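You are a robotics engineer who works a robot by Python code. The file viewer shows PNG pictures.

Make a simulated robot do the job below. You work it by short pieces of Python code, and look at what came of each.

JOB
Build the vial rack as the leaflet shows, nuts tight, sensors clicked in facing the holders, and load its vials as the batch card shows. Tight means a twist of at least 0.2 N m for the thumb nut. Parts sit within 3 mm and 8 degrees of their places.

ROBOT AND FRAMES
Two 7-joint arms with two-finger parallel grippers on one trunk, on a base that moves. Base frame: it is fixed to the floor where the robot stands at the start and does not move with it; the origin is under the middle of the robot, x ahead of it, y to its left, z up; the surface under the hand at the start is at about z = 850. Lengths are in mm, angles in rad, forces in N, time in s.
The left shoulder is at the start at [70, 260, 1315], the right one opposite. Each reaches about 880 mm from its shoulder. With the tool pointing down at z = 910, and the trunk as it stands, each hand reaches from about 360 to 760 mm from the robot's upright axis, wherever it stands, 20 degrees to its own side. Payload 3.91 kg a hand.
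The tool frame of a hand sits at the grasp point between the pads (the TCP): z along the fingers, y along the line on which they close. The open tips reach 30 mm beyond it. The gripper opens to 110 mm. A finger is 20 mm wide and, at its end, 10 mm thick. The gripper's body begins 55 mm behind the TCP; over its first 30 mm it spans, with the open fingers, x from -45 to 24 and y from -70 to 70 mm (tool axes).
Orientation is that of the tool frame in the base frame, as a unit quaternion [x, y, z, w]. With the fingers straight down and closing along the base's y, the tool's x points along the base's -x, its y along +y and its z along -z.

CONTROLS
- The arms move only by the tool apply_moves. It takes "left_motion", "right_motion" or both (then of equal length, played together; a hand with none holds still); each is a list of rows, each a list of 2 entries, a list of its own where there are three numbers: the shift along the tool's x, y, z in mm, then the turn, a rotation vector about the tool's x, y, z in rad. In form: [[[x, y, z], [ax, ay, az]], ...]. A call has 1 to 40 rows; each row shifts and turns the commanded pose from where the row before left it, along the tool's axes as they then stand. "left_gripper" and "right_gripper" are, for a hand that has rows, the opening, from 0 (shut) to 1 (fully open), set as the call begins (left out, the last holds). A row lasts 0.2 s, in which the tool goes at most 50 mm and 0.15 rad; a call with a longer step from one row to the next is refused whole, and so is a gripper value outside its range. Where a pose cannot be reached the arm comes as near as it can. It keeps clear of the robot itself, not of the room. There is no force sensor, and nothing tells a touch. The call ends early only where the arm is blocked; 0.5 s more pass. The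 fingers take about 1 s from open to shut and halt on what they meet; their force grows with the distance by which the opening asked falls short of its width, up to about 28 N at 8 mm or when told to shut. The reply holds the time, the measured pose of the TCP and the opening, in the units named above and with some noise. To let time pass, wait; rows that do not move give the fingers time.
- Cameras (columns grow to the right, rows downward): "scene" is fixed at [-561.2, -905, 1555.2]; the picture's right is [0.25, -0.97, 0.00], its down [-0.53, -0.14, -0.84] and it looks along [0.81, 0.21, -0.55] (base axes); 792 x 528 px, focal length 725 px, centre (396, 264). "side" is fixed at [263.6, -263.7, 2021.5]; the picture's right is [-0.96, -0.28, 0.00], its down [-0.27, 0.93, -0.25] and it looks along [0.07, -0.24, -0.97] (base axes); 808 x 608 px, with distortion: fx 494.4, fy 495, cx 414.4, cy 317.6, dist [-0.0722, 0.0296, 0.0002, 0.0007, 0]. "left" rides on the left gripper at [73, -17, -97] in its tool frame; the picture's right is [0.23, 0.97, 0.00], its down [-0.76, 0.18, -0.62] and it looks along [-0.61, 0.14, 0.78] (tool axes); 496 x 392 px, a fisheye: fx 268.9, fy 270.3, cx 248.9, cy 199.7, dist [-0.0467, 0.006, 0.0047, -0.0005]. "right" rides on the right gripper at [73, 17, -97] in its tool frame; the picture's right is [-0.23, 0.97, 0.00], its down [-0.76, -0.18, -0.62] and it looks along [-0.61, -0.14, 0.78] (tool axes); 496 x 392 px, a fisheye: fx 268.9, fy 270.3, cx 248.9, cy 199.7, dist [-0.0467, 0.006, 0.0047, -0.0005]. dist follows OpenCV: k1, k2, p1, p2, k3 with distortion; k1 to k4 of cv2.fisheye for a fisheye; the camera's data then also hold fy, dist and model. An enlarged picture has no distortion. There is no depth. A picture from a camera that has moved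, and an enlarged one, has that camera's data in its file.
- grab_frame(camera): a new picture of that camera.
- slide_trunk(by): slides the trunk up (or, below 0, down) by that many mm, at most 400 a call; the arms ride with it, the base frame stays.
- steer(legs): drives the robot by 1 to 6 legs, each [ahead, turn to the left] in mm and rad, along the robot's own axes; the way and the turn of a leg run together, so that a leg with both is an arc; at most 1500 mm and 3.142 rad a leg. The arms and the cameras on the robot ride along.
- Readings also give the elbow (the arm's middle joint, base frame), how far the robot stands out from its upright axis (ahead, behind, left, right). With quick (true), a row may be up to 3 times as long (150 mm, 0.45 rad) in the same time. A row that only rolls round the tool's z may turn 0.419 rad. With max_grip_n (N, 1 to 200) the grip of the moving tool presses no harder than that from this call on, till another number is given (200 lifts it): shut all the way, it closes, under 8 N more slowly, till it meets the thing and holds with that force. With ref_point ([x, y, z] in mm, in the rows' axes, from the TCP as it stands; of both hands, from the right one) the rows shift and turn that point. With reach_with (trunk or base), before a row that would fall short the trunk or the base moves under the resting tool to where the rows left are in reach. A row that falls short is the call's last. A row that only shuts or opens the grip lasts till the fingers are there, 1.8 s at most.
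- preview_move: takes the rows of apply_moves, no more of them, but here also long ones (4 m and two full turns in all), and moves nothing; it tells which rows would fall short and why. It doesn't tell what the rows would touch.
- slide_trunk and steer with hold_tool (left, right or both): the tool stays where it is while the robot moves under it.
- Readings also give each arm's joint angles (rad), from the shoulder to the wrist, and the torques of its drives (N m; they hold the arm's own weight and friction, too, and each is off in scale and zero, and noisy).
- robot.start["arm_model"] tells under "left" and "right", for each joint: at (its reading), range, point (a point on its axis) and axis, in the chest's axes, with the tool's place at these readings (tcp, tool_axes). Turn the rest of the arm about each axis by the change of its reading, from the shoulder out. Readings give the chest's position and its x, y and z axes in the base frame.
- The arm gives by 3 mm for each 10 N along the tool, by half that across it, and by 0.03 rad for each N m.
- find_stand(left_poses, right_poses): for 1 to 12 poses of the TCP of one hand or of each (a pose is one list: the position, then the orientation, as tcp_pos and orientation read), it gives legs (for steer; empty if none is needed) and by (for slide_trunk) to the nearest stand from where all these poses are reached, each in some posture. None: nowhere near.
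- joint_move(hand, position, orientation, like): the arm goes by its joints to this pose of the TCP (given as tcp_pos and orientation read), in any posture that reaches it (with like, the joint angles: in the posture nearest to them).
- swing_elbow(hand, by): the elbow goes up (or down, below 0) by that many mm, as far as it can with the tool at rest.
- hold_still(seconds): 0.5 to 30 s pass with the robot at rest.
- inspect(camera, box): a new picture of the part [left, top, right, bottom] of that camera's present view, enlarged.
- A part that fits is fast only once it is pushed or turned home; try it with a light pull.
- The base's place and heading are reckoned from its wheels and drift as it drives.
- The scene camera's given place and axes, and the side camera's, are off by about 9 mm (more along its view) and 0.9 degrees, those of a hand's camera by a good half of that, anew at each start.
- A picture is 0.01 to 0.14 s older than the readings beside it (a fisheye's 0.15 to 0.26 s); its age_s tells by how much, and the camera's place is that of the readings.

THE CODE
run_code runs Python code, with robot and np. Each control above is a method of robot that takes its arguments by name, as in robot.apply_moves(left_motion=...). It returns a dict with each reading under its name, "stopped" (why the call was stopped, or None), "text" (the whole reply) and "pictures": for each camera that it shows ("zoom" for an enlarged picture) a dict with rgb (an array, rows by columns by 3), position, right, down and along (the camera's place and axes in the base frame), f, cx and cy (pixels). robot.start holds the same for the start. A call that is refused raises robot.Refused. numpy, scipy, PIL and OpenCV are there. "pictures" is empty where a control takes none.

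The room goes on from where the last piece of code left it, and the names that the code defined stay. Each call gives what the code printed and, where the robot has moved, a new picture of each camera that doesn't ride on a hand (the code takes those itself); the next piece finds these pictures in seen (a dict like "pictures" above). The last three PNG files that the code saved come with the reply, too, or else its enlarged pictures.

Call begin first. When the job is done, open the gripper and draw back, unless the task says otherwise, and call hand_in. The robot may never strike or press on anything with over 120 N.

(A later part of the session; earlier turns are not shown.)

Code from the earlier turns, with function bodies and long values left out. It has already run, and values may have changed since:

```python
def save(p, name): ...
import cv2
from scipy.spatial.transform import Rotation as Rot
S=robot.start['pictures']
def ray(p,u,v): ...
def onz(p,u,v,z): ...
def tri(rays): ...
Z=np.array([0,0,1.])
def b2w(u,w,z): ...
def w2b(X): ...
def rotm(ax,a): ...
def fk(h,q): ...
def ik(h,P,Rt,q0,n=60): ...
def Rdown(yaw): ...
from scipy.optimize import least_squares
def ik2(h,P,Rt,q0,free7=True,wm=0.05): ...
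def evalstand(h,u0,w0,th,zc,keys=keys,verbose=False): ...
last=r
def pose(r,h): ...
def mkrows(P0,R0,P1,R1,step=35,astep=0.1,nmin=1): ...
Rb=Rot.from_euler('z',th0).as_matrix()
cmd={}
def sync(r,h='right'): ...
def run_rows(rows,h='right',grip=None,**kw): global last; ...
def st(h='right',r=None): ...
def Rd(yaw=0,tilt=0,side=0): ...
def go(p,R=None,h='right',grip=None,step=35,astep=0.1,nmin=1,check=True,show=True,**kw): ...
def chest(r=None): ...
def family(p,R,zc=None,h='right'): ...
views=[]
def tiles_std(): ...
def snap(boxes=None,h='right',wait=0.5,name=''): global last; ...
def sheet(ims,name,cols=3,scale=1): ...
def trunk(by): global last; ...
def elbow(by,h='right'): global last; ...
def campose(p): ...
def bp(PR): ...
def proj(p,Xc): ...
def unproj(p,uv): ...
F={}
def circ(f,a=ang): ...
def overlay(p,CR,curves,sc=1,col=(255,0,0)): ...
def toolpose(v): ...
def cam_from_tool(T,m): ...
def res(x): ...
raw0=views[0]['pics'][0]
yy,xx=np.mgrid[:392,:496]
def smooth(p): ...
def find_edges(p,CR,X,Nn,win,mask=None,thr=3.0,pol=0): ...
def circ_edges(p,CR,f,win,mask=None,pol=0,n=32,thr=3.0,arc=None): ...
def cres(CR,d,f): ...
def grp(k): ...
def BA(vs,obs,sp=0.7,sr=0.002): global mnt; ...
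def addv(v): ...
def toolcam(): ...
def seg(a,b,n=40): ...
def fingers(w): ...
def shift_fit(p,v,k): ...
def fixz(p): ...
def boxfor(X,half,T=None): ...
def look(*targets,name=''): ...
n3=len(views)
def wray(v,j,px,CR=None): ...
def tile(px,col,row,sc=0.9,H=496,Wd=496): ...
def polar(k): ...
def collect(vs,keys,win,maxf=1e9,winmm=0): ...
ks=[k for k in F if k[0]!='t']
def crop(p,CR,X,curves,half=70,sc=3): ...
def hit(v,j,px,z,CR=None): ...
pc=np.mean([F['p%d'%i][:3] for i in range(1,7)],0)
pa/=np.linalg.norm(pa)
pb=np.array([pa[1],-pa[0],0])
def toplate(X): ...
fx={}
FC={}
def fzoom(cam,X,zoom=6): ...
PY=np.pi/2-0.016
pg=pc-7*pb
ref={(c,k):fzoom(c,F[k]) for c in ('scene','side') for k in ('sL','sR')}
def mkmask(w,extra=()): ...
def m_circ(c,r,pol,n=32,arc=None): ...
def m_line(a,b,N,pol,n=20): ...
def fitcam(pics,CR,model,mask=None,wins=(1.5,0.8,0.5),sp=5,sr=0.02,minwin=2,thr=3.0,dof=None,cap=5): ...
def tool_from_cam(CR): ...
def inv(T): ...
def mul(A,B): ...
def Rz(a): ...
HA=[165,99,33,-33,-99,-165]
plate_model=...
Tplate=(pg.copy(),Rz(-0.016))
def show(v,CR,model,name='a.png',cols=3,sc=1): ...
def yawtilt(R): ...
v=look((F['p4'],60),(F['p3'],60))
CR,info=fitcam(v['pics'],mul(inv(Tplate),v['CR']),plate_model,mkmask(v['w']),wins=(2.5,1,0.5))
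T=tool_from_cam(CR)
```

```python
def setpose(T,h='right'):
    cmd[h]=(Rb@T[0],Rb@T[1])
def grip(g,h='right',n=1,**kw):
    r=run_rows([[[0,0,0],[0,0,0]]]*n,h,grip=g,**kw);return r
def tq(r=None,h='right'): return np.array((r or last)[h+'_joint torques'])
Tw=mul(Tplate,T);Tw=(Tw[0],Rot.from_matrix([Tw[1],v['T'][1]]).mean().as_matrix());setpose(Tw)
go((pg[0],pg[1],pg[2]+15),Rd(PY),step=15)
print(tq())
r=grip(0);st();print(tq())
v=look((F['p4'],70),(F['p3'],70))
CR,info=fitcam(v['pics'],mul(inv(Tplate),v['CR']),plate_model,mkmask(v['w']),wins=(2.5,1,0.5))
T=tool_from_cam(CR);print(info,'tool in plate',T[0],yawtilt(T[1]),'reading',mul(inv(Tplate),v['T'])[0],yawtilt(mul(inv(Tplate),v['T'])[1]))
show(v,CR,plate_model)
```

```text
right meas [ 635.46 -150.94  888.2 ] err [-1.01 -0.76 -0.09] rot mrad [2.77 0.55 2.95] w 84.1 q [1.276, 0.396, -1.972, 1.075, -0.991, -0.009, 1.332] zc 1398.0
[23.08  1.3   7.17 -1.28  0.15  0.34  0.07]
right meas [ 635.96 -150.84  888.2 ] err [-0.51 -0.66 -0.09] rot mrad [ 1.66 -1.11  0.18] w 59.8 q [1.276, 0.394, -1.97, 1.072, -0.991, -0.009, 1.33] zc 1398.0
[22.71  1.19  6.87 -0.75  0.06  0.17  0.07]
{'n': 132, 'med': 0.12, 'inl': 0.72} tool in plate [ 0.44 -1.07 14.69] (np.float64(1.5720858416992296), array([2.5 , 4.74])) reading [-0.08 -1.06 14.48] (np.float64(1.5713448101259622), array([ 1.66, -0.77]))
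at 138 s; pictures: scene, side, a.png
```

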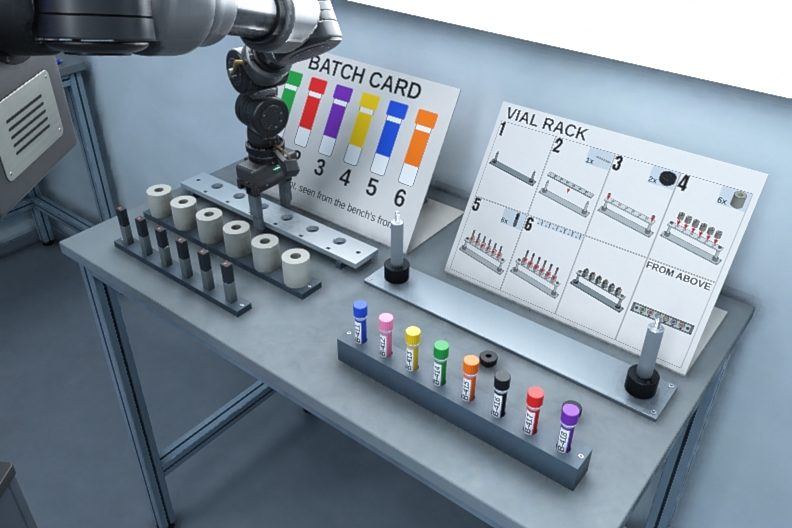

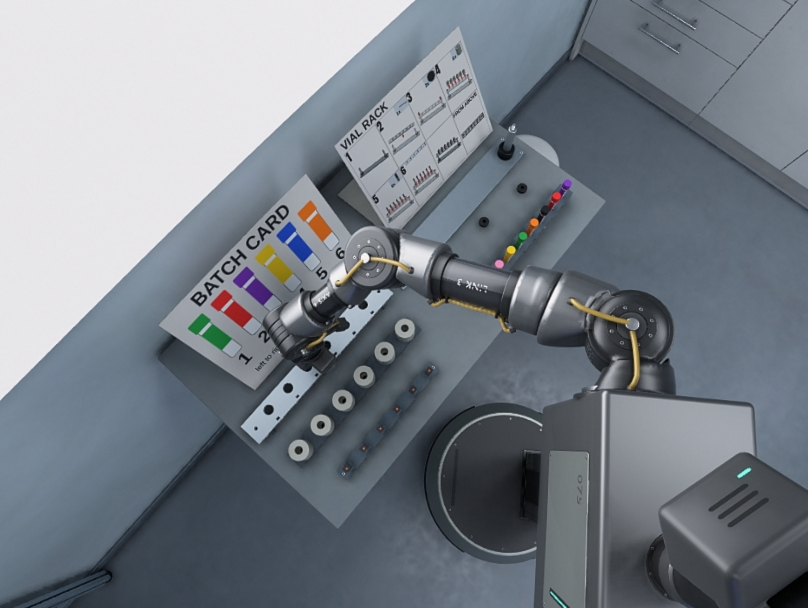

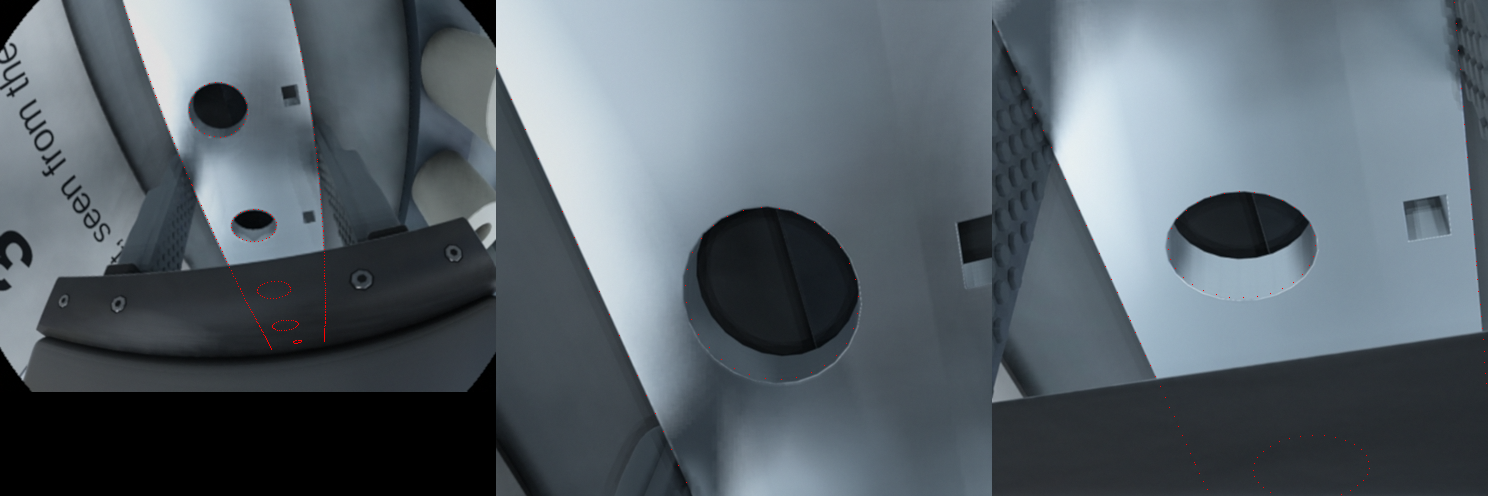

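```python
def plate_in_hand(guess):
    v=snap([[150,40,290,180],[180,150,330,280]]);[fixz(p) for p in v['pics'][1:]];addv(v);views.pop()
    CR,info=fitcam(v['pics'],mul(guess,toolcam()),plate_model,mkmask(v['w']),wins=(2.5,1,0.5))
    T=tool_from_cam(CR);print(info,'tool in plate',T[0],yawtilt(T[1]));return T,v,CR
go((pg[0],pg[1],pg[2]+40),Rd(PY),step=6);print(tq())
T,v,CR=plate_in_hand(T)
go((pg[0]-5,pg[1],1050),Rd(PY),step=20);print(tq())
T,v,CR=plate_in_hand(T);show(v,CR,plate_model)
```

```text
right meas [ 636.97 -151.93  912.7 ] err [ 0.5  -1.74 -0.59] rot mrad [ 1.66 -1.11  1.27] w 59.8 q [1.319, 0.428, -1.948, 1.15, -1.038, -0.024, 1.36] zc 1398.6
[26.26  1.96  9.03 -1.02  0.11  0.27  0.13]
{'n': 126, 'med': 0.143, 'inl': 0.72} tool in plate [ 0.36 -1.06 14.72] (np.float64(1.5725296345026827), array([2.82, 2.66]))
right meas [ 632.38 -151.62 1047.2 ] err [ 0.91 -1.44 -2.8 ] rot mrad [-3.32  2.22  0.18] w 59.8 q [1.576, 0.524, -1.895, 1.454, -1.255, 0.042, 1.538] zc 1394.9
[28.57  0.4  11.2  -1.53  0.29  0.2   0.14]
{'n': 130, 'med': 0.187, 'inl': 0.68} tool in plate [ 0.28 -1.03 14.69] (np.float64(1.5724187695641403), array([ 3.25, -0.17]))
at 143 s; pictures: scene, side, a.png
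```

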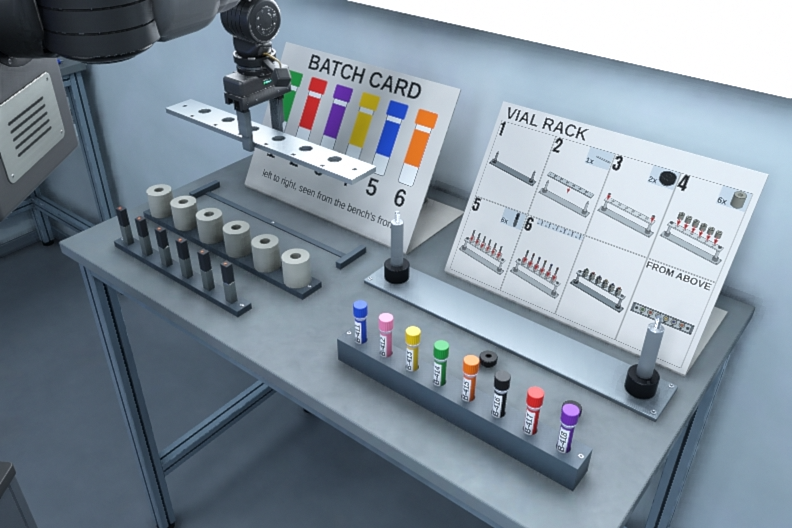

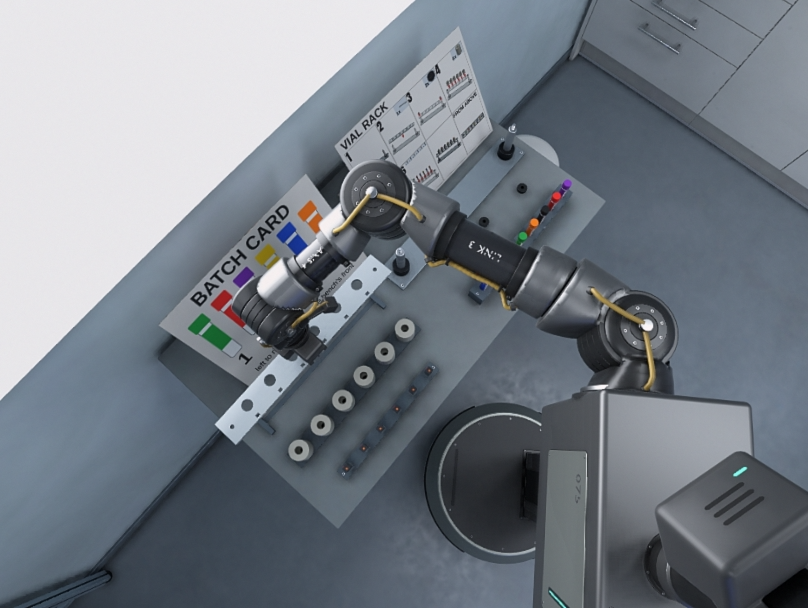

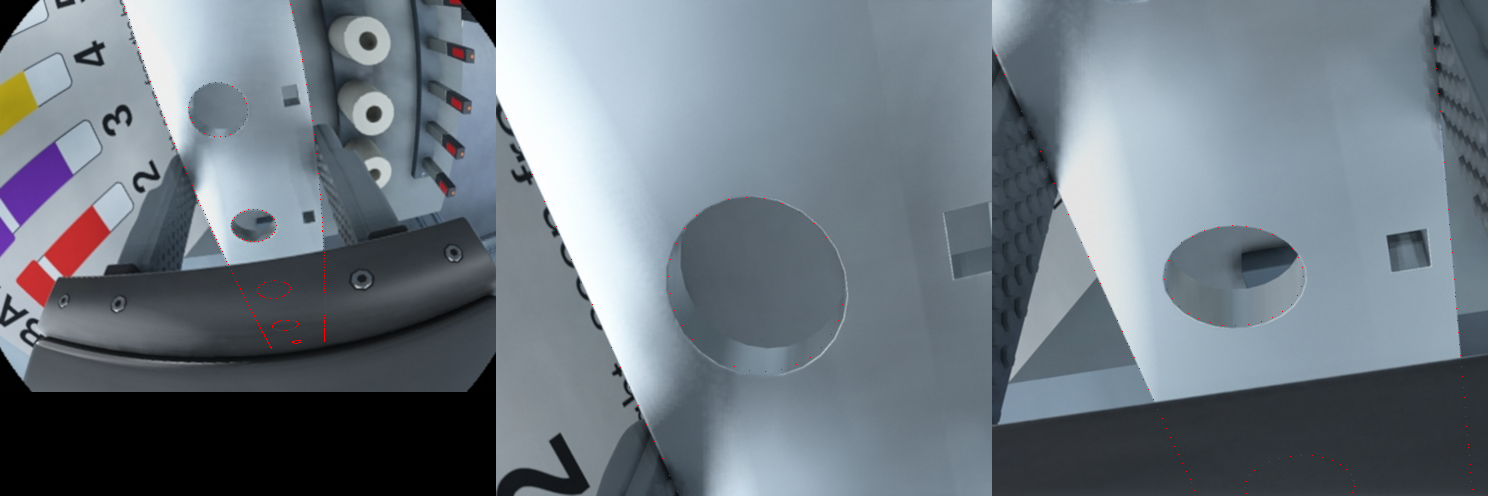

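```python
Tin=T
rc=(F['sL'][:3]+F['sR'][:3])/2
go((rc[0],-400,1052),Rd(PY),step=20)
go((rc[0],rc[1],1052),Rd(PY),step=20)
robot.hold_still(seconds=1)
go((rc[0],rc[1],1022),Rd(PY),step=8)
T,v,CR=plate_in_hand(Tin)
Pw=mul(v['T'],inv(T));print('plate by arm',Pw[0],Rot.from_matrix(Pw[1]).as_rotvec()*1e3)
now={(c,k):fzoom(c,F[k]) for c in ('scene','side') for k in ('sL','sR')}
def tf(T,X): return X@T[1].T+T[0]
sheet([overlay(p,FC[c],[circ(F[k])]+[tf(Pw,m[0]) for m in plate_model],1) for (c,k),p in now.items()],'a.png',cols=2)
```

```text
right meas [ 629.25 -401.39 1051.5 ] err [ 0.95 -1.39 -0.5 ] rot mrad [-4.99  3.34  0.18] w 59.8 q [1.599, 1.161, -1.925, 1.845, -1.255, -0.077, 1.271] zc 1400.8
right meas [ 628.67 -666.39 1053.8 ] err [ 0.37 -2.39  1.8 ] rot mrad [-6.11 -5.54 -4.26] w 59.8 q [1.555, 1.656, -1.854, 1.559, -1.272, -0.003, 0.508] zc 1399.2
right meas [ 628.8  -664.92 1022.6 ] err [ 0.5  -0.92  0.6 ] rot mrad [-6.11 -5.54 -4.26] w 59.8 q [1.487, 1.625, -1.922, 1.531, -1.136, 0.014, 0.515] zc 1399.2
{'n': 132, 'med': 0.168, 'inl': 0.67} tool in plate [ 0.31 -1.04 14.74] (np.float64(1.5722056787683982), array([2.33, 0.62]))
plate by arm [ 628.11 -664.16 1007.44] [ -7.9   -4.65 -21.21]
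at 155 s; pictures: scene, side, a.png
```

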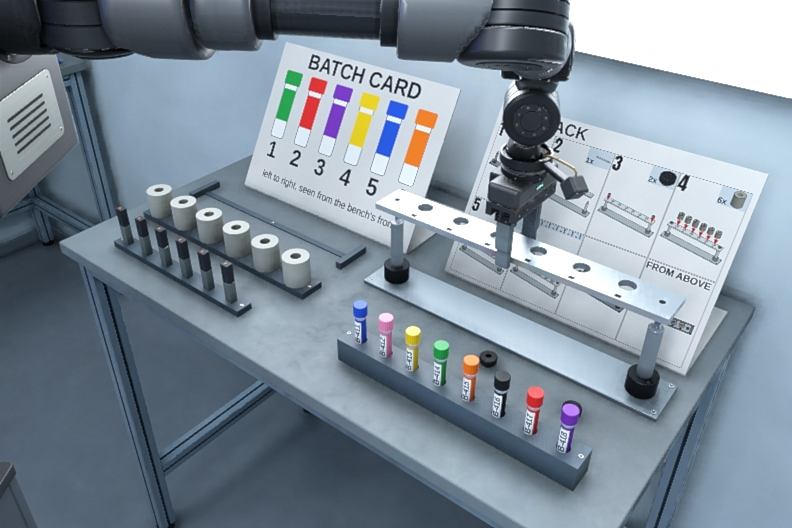

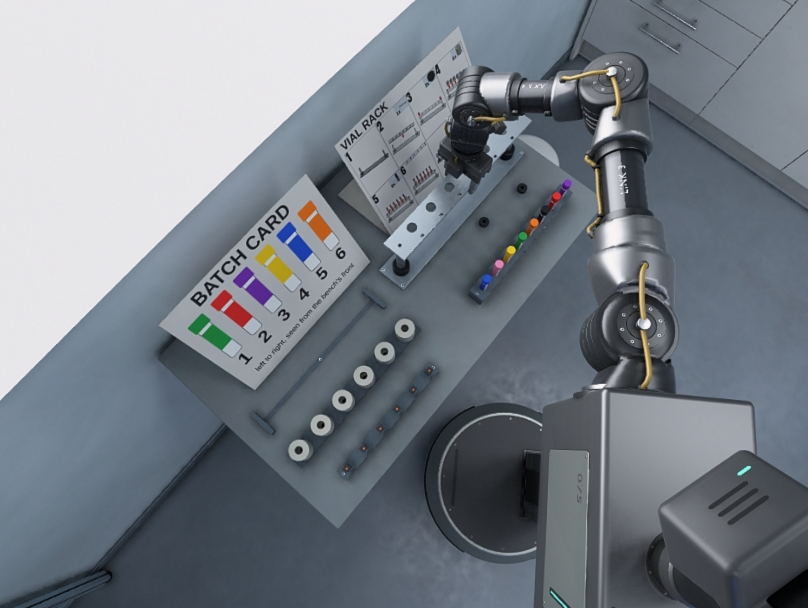

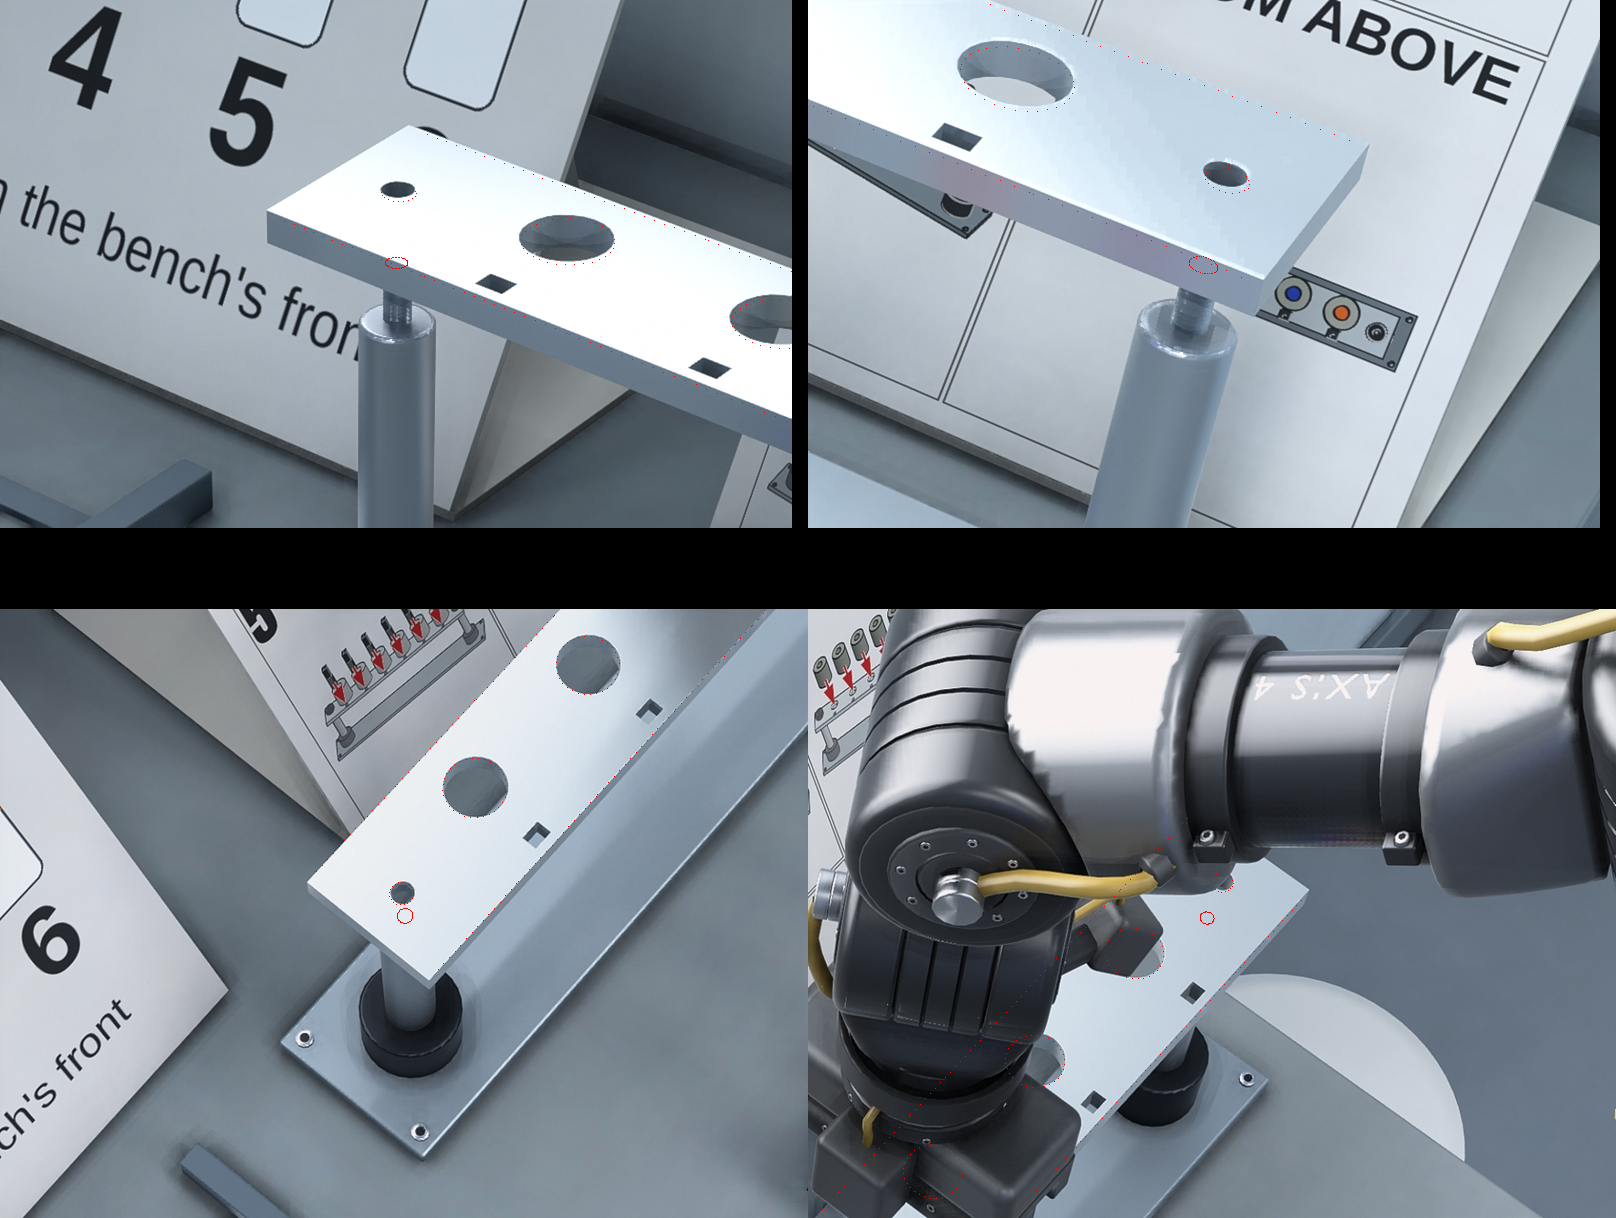

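```python
def fitobj(items,T0,wins=(2.0,1.0,0.5),dof=None,sp=5,sr=0.03,thr=3.0,minwin=2,cap=5):
    """items: (pic, CR in world, model, mask); returns the model's pose in the world"""
    x=np.zeros(6);dof=np.arange(6) if dof is None else np.array(dof)
    def TT_(x): return T0[0]+x[:3],Rot.from_rotvec(x[3:]).as_matrix()@T0[1]
    for wm in wins:
        XX=[];TT=[];DD=[];SS=[];CC=[];II=[]
        for ii,(p,CRw,model,mask) in enumerate(items):
            cur=mul(inv(TT_(x)),CRw)
            for X,N,pol in model:
                dist=np.linalg.norm(X.mean(0)-cur[0]);w_=max(minwin,int(round(wm*p['f']/dist)))
                idx,d,s,g=find_edges(p,cur,X,N,w_,mask,thr,pol)
                XX.append(X[idx]);TT.append(N[idx,3:]);DD.append(d@CRw[1].T);SS.append(np.full(len(idx),min(p['f'],cap*dist)));CC.append(np.tile(CRw[0],(len(idx),1)));II.append(np.full(len(idx),ii))
        XX,TT,DD,SS,CC,II=map(np.concatenate,(XX,TT,DD,SS,CC,II))
        def res(y):
            z=np.zeros(6);z[dof]=y;T=TT_(z);n=np.cross(tf(T,XX)-CC,TT@T[1].T);n/=np.linalg.norm(n,axis=1)[:,None]
            return np.r_[(DD*n).sum(1)*SS,0.3*z[:3]/sp,0.3*z[3:]/sr]
        s=least_squares(res,x[dof],loss='cauchy',f_scale=0.4 if wm<1 else 1.0,x_scale=np.array([1,1,1,.01,.01,.01])[dof]);x[dof]=s.x
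    e=np.abs(s.fun[:-6])
    return TT_(x),[(int((II==i).sum()),round(float(np.median(e[II==i])),2) if (II==i).any() else None) for i in range(len(items))]
stud=[m_circ((0,0,0),2.96,0,32)]
SL,i1=fitobj([(ref['scene','sL'],FC['scene'],stud,None),(fx['side'][1],FC['side'],stud,None)],(F['sL'][:3].copy(),np.eye(3)),wins=(0.8,0.5,0.4),dof=[0,1,2])
SR,i2=fitobj([(ref['scene','sR'],FC['scene'],stud,None),(ref['side','sR'],FC['side'],stud,None)],(F['sR'][:3]+[0.8,-0.3,0.5],np.eye(3)),wins=(0.8,0.5,0.4),dof=[0,1,2])
print(SL[0],i1,SR[0],i2,np.linalg.norm(SL[0]-SR[0]))
def m_rect(c,hx,hy,pol,n=8):
    x,y,z=c;k=0.75
    return [m_line((x+s*hx,y-hy*k,z),(x+s*hx,y+hy*k,z),(s,0,0),pol,n) for s in (1,-1)]+[m_line((x-hx*k,y+s*hy,z),(x+hx*k,y+s*hy,z),(0,s,0),pol,n) for s in (1,-1)]
def pm_end(sg,back=True,pol=-1):
    o=[m_circ((0,215*sg,0),4.5,1,32),m_line((-28,235*sg,0),(28,235*sg,0),(0,sg,0),pol,25),m_line((-30,110*sg,0),(-30,232*sg,0),(-1,0,0),pol,30)]+m_rect((-23,165*sg,0),3.3,4.25,1)
    if back: o+=[m_circ((7,165*sg,0),12,1),m_line((30,130*sg,0),(30,232*sg,0),(1,0,0),pol,25)]
    return o
def plate_fixed(T0):
    global now
    now={(c,k):fzoom(c,F[k]) for c in ('scene','side') for k in ('sL','sR')}
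    Tp,info=fitobj([(now['scene','sL'],FC['scene'],pm_end(1),None),(now['scene','sR'],FC['scene'],pm_end(-1,pol=0),None),(now['side','sL'],FC['side'],pm_end(1),None),(now['side','sR'],FC['side'],pm_end(-1,False)[1:],None)],T0)
    hl,hr=tf(Tp,np.array([[0,215,0],[0,-215,0.]]))
    print(info,'rot',Rot.from_matrix(Tp[1]).as_rotvec()*1e3,'L-stud',hl-SL[0],'R-stud',hr-SR[0]);return Tp
Tp=plate_fixed(Pw)
sheet([crop(ref['scene','sL'],FC['scene'],SL[0],[tf(SL,stud[0][0])],45,4),crop(fx['side'][1],FC['side'],SL[0],[tf(SL,stud[0][0])],45,4),crop(ref['scene','sR'],FC['scene'],SR[0],[tf(SR,stud[0][0])],45,4),crop(ref['side','sR'],FC['side'],SR[0],[tf(SR,stud[0][0])],45,4)],'b.png',cols=4)
sheet([crop(p,FC[c],tf(Tp,np.array([0,200 if k=='sL' else -200,0.])),[tf(Tp,m[0]) for m in pm_end(1)+pm_end(-1)],170,2) for (c,k),p in now.items()],'a.png',cols=2)
```

```text
[ 632.07 -449.56  985.36] [(32, 0.18), (31, 0.23)] [ 625.22 -878.76  986.19] [(30, 0.16), (24, 0.97)] 429.26032578431267
[(176, 0.14), (117, 0.64), (176, 0.19), (76, 0.09)] rot [ -7.33  -1.48 -19.57] L-stud [ 0.05  0.31 21.74] R-stud [-1.52 -0.4  24.06]
at 155 s; pictures: b.png, a.png
```

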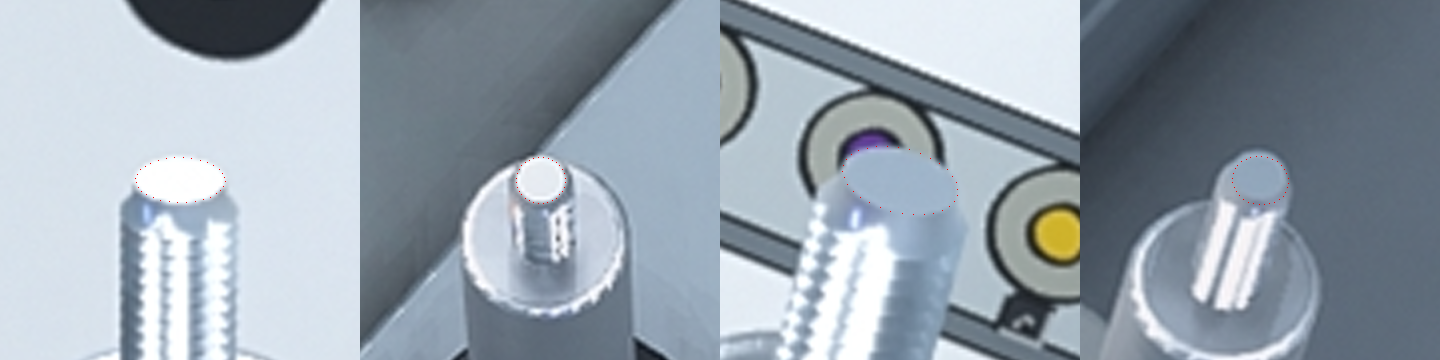

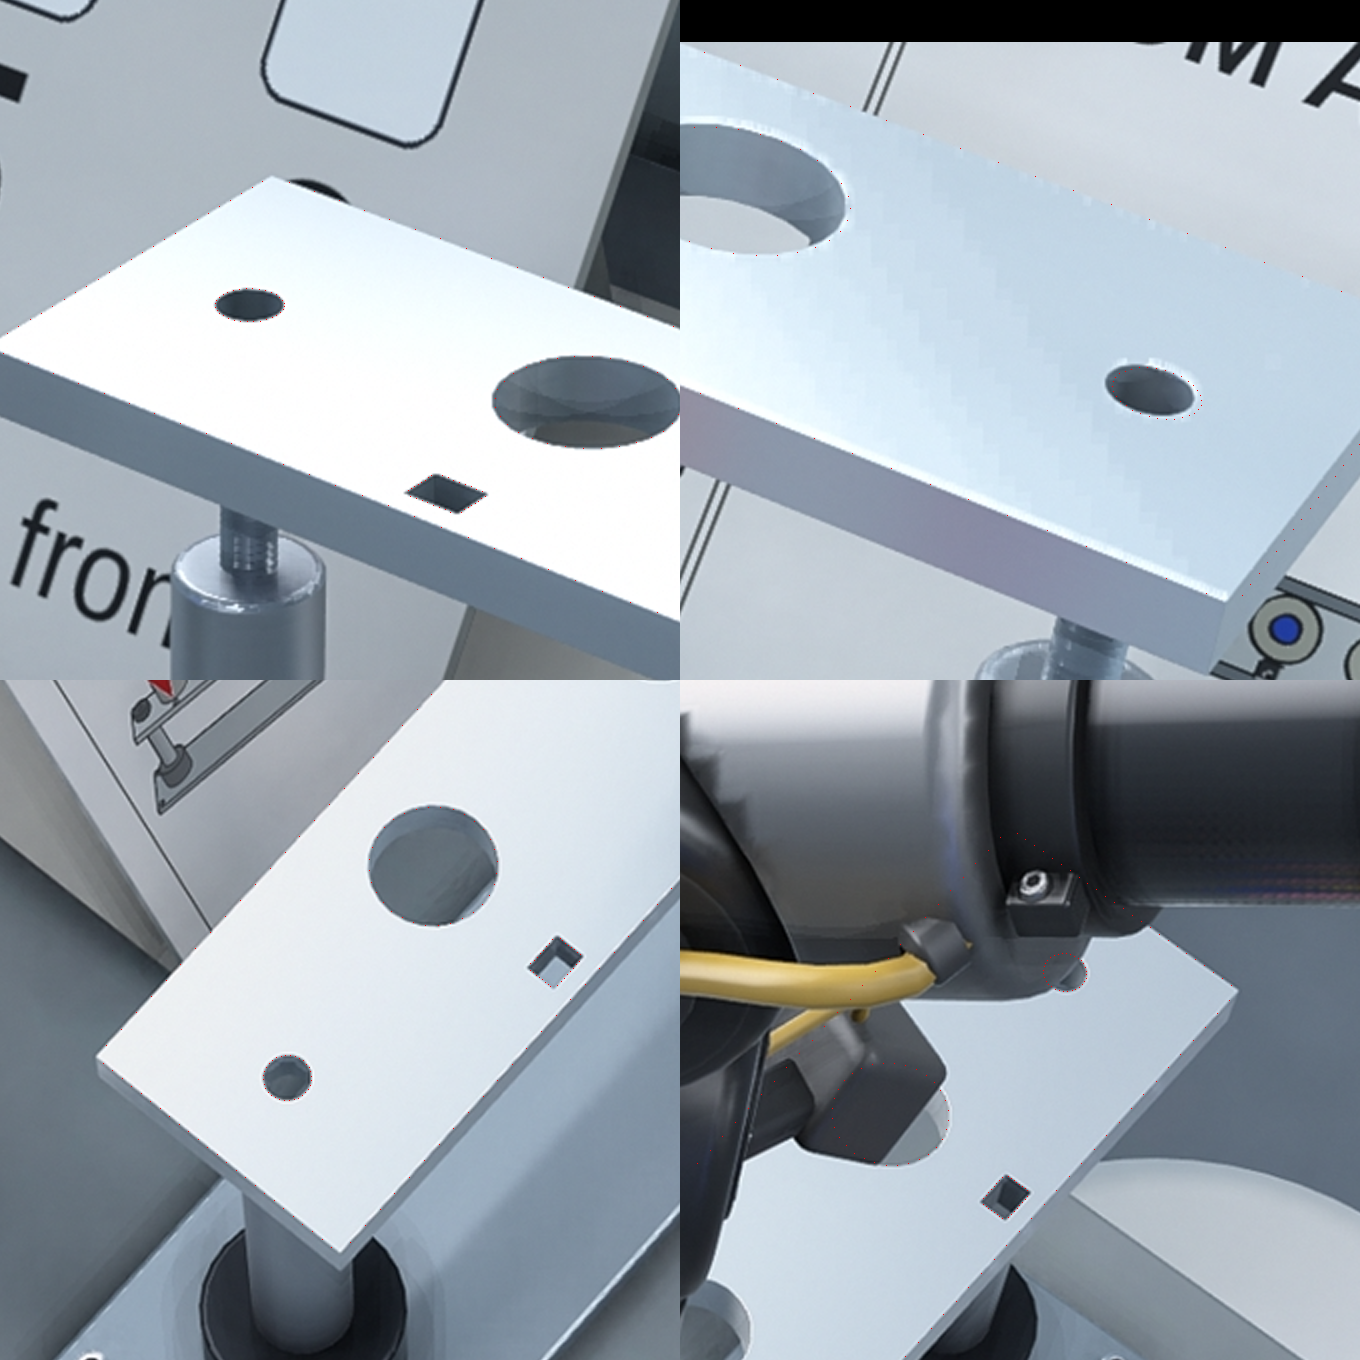

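```python
def nudge(d=(0,0,0),rv=(0,0,0),about=None,h='right',step=35,nmin=1,show=True,**kw):
    P,R=bp(cmd[h]);Q=Rot.from_rotvec(rv).as_matrix();a=P if about is None else P+np.array(about,float)
    return go(a+Q@(P-a)+np.array(d,float),Rb@Q@R,h=h,step=step,nmin=nmin,check=False,show=show,**kw)
def align_plate(Tp,gap):
    hl,hr=tf(Tp,np.array([[0,215,0],[0,-215,0.]]));eL=hl-SL[0]-[0,0,10+gap];eR=hr-SR[0]-[0,0,10+gap]
    d=-(eL+eR)/2;rv=np.array([-(eL[2]-eR[2])/430,-Rot.from_matrix(Tp[1]).as_rotvec()[1],(eL[0]-eR[0])/430])
    print('move',d,rv*1e3);nudge(d,rv,about=(0,0,-15),step=4)
    robot.hold_still(seconds=0.6)
    return Tp[0]+d,Rot.from_rotvec(rv).as_matrix()@Tp[1]
Tp=plate_fixed(align_plate(Tp,3))
sheet([crop(p,FC[c],tf(Tp,np.array([0,200 if k=='sL' else -200,0.])),[tf(Tp,m[0]) for m in pm_end(1)+pm_end(-1)],150,2) for (c,k),p in now.items()],'a.png',cols=2)
```

```text
move [ 0.74  0.04 -9.9 ] [5.39 1.48 3.66]
right meas [ 627.97 -664.52 1014.  ] err [-1.09 -0.48  1.9 ] rot mrad [-3.17  1.83  2.06] w 59.8 q [1.464, 1.607, -1.943, 1.51, -1.096, 0.033, 0.506] zc 1399.2
[(176, 0.19), (110, 0.38), (176, 0.19), (76, 0.13)] rot [ -0.34   5.59 -10.72] L-stud [-1.65  0.98 13.29] R-stud [ 0.59  0.21 12.63]
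at 156 s; pictures: scene, side, a.png
```

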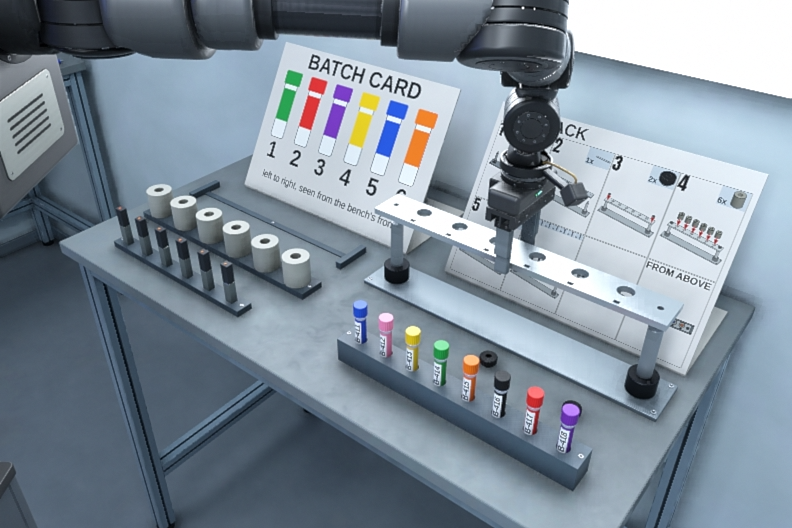

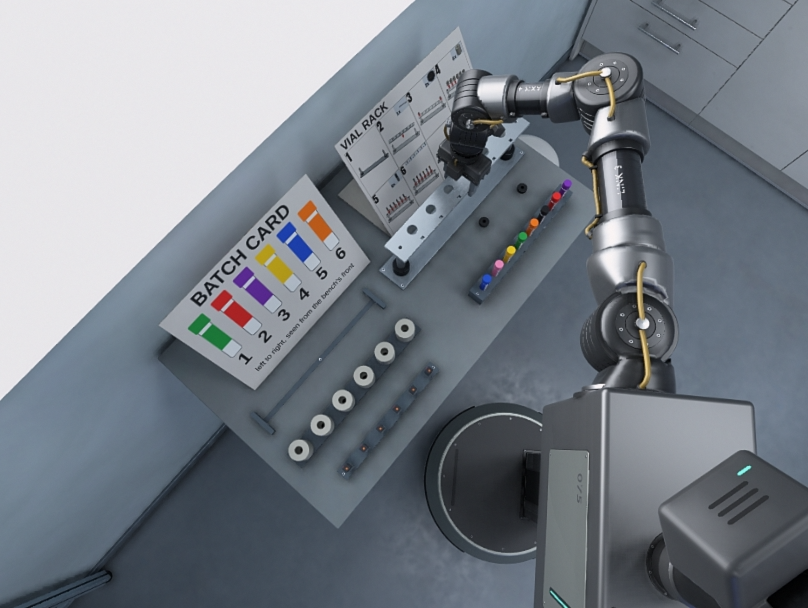

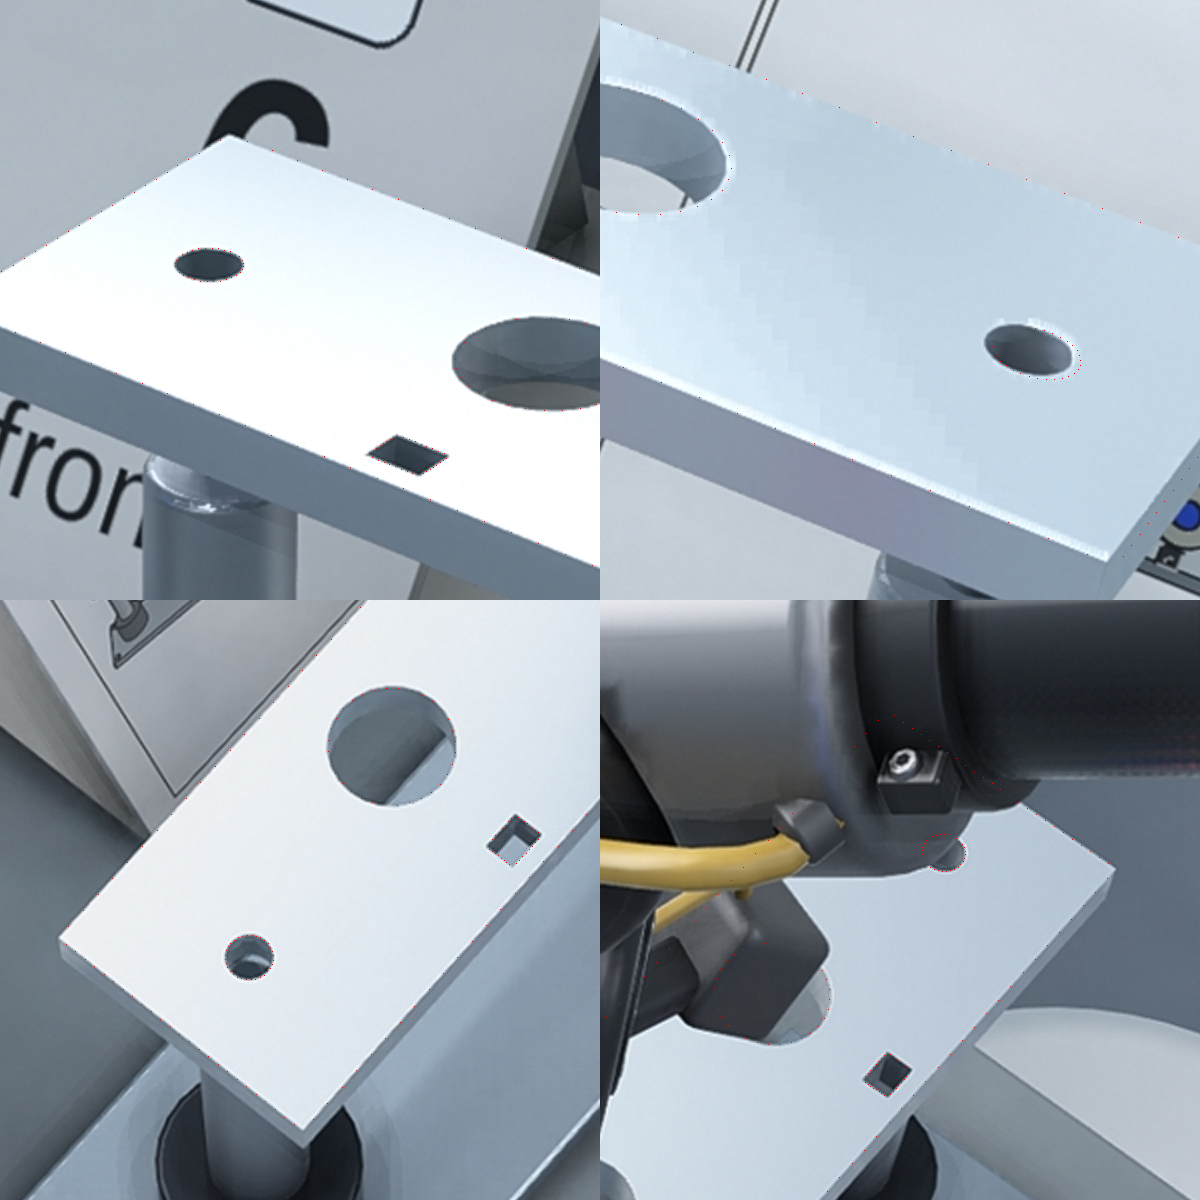

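```python
def align_plate(Tp,gap,gain=0.7):
    hl,hr=tf(Tp,np.array([[0,215,0],[0,-215,0.]]));eL=hl-SL[0]-[0,0,10+gap];eR=hr-SR[0]-[0,-0.6,10+gap]
    d=-(eL+eR)/2;d[:2]*=0.9;rv=gain*np.array([-(eL[2]-eR[2])/430,-0.5*Rot.from_matrix(Tp[1]).as_rotvec()[1],(eL[0]-eR[0])/430])
    print('move',d,rv*1e3);nudge(d,rv,about=(0,0,-15),step=4)
    robot.hold_still(seconds=0.6)
    return Tp[0]+d,Rot.from_rotvec(rv).as_matrix()@Tp[1]
Tp=plate_fixed(align_plate(Tp,2))
def showplate(): sheet([crop(p,FC[c],tf(Tp,np.array([0,200 if k=='sL' else -200,0.])),[tf(Tp,m[0]) for m in pm_end(1)+pm_end(-1)],150,2) for (c,k),p in now.items()],'a.png',cols=4,scale=0.7)
showplate()
```

```text
move [ 0.48 -0.8  -0.96] [-1.09 -1.96 -3.64]
right meas [ 628.26 -666.46 1011.3 ] err [-1.24 -1.64  0.16] rot mrad [-0.42  2.68  5.69] w 59.8 q [1.463, 1.606, -1.944, 1.504, -1.093, 0.037, 0.503] zc 1399.2
[(176, 0.2), (117, 0.4), (176, 0.19), (75, 0.13)] rot [ -0.37   5.21 -10.64] L-stud [-0.96  0.51 12.57] R-stud [ 1.3  -0.26 11.92]
at 157 s; pictures: scene, side, a.png
```

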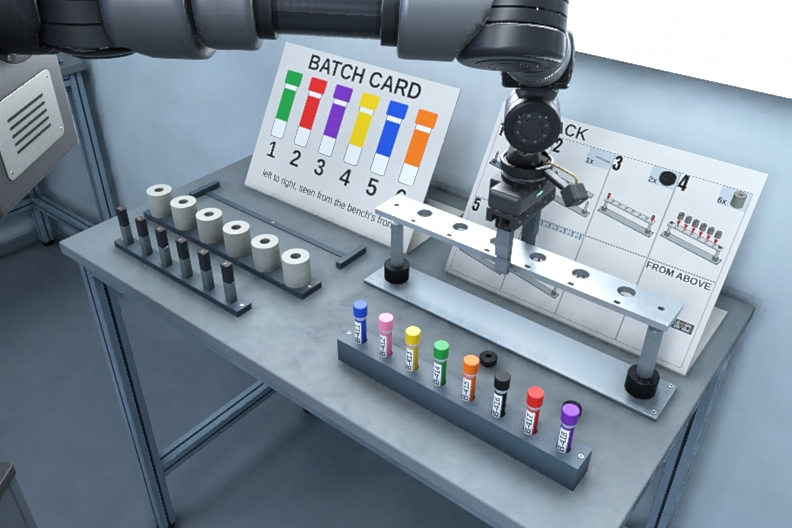

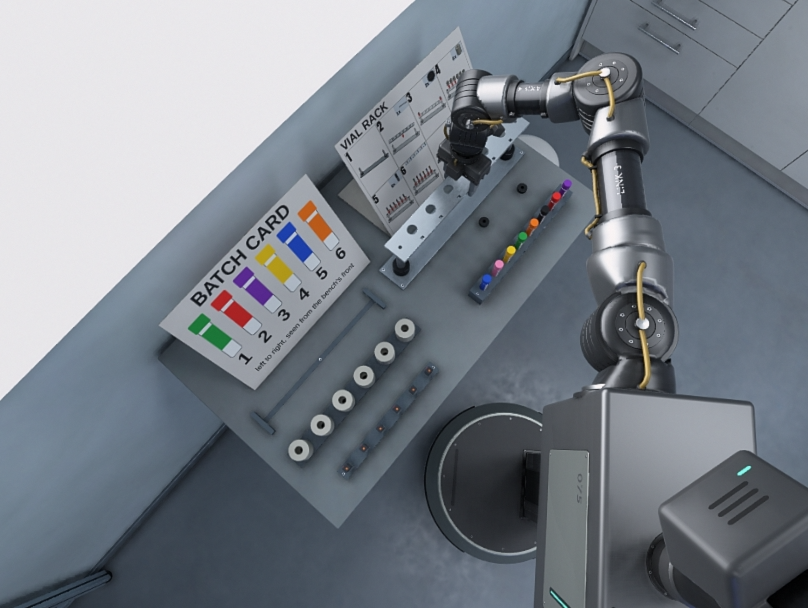

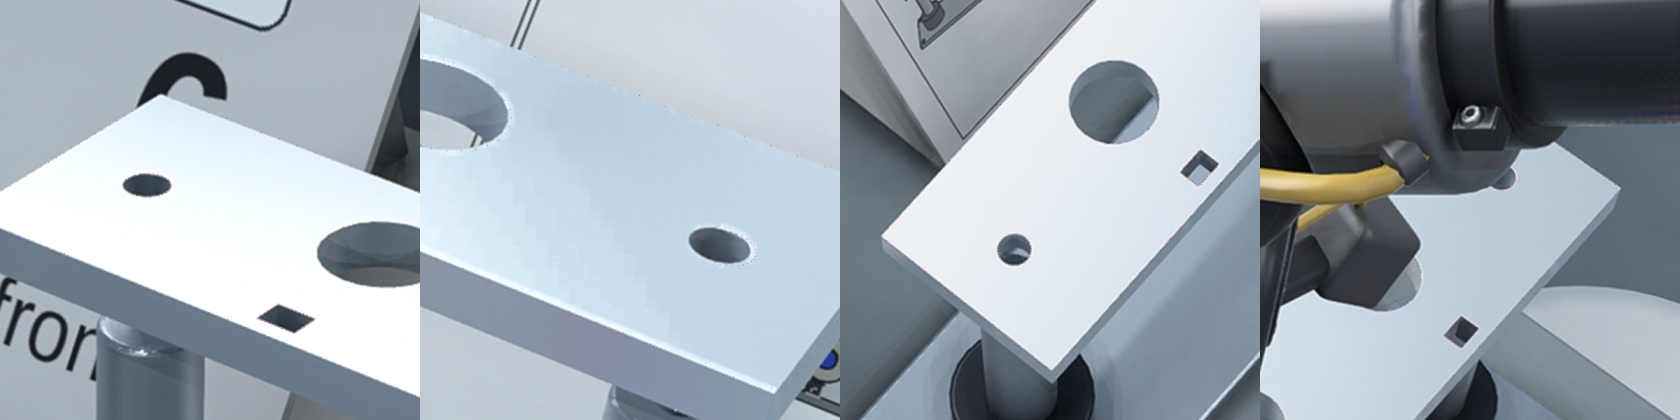

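```python
Tp=plate_fixed(align_plate(Tp,2,0.8))
hl,hr=tf(Tp,np.array([[0,215,0],[0,-215,0.]]))
if abs((hl-SL[0])[0]-(hr-SR[0])[0])>1.2: Tp=plate_fixed(align_plate(Tp,1.5,0.8))
showplate()
```

```text
move [-0.15 -0.39 -0.25] [-1.22 -2.08 -4.22]
right meas [ 627.58 -665.88 1011.8 ] err [-1.74 -0.7   0.91] rot mrad [-1.39  8.67 -0.07] w 59.8 q [1.463, 1.607, -1.943, 1.506, -1.094, 0.037, 0.511] zc 1399.2
[(176, 0.18), (117, 0.41), (176, 0.21), (76, 0.14)] rot [ -0.09   6.43 -19.39] L-stud [ 0.29  0.1  12.8 ] R-stud [-1.2  -0.62 12.04]
move [ 0.41 -0.03 -0.92] [-1.41 -2.57  2.77]
right meas [ 628.28 -666.24 1011.6 ] err [-1.42 -1.03  1.62] rot mrad [-3.35 -0.95 -2.87] w 59.8 q [1.461, 1.613, -1.944, 1.515, -1.08, 0.026, 0.513] zc 1399.2
[(176, 0.21), (112, 0.34), (176, 0.21), (74, 0.12)] rot [ -1.26  -4.9  -19.42] L-stud [ 0.88 -0.36 11.82] R-stud [-0.63 -1.07 11.52]
at 159 s; pictures: scene, side, a.png
```

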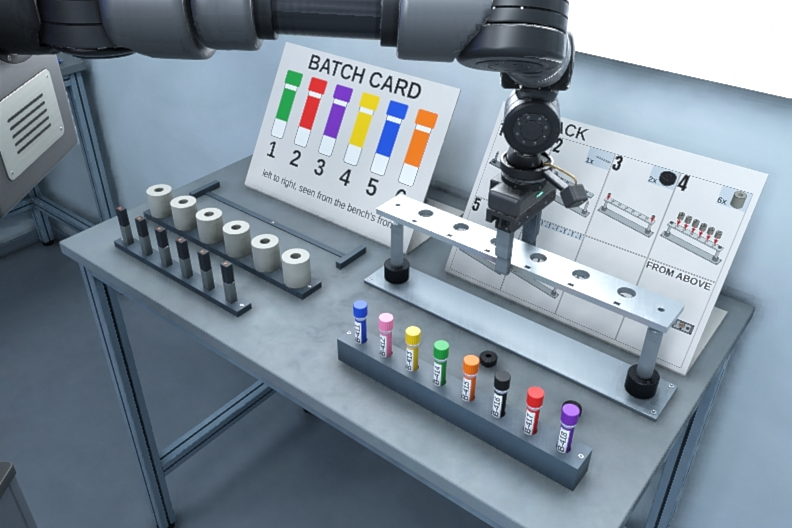

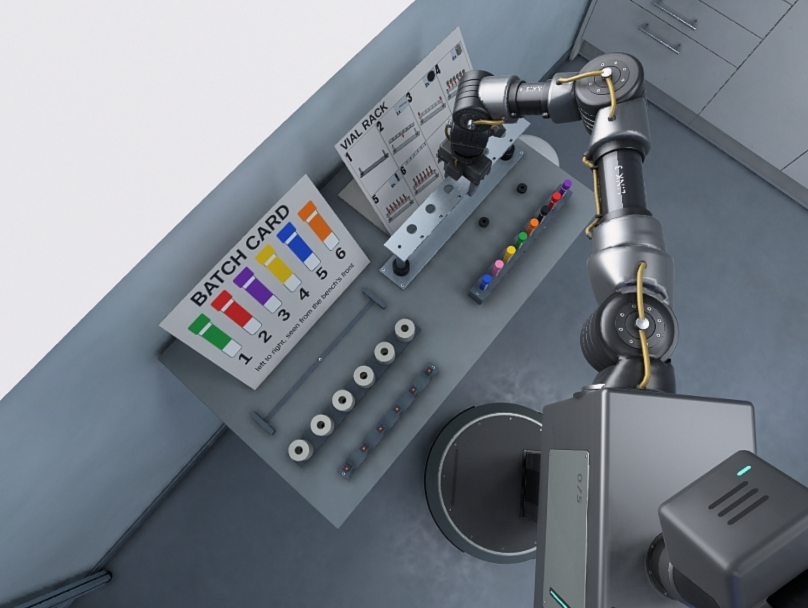

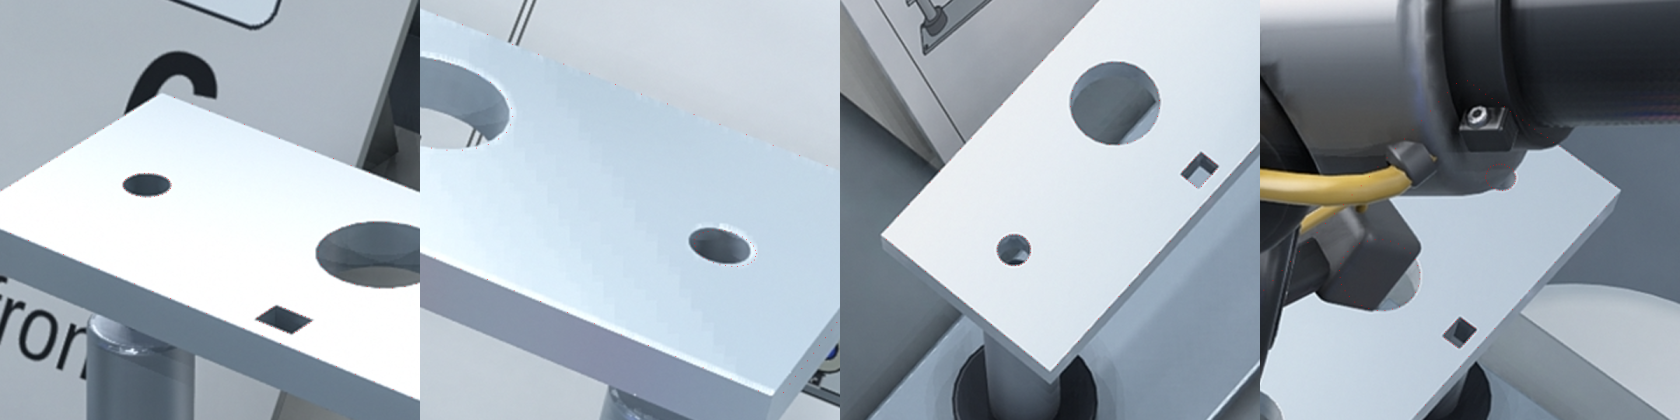

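```python
print(tq())
nudge((0,0.3,-7),step=1.5);robot.hold_still(seconds=0.5);print(tq())
Tp=plate_fixed((Tp[0]+[0,0,-7],Tp[1]));showplate()
```

```text
[ 7.42  3.49  9.71 -1.17  0.14  0.19  0.14]
right meas [ 628.71 -665.72 1006.2 ] err [-0.98 -0.82  3.22] rot mrad [ 0.54  1.26 -2.86] w 59.8 q [1.447, 1.6, -1.955, 1.501, -1.058, 0.038, 0.517] zc 1399.2
[ 7.03  2.2   9.28 -0.8  -0.02  0.27  0.06]
[(6, 0.7), (161, 0.58), (176, 0.22), (65, 0.1)] rot [ 23.78  -3.25 -18.92] L-stud [ 1.4   1.21 12.56] R-stud [0.13 0.61 1.49]
at 161 s; pictures: scene, side, a.png
```

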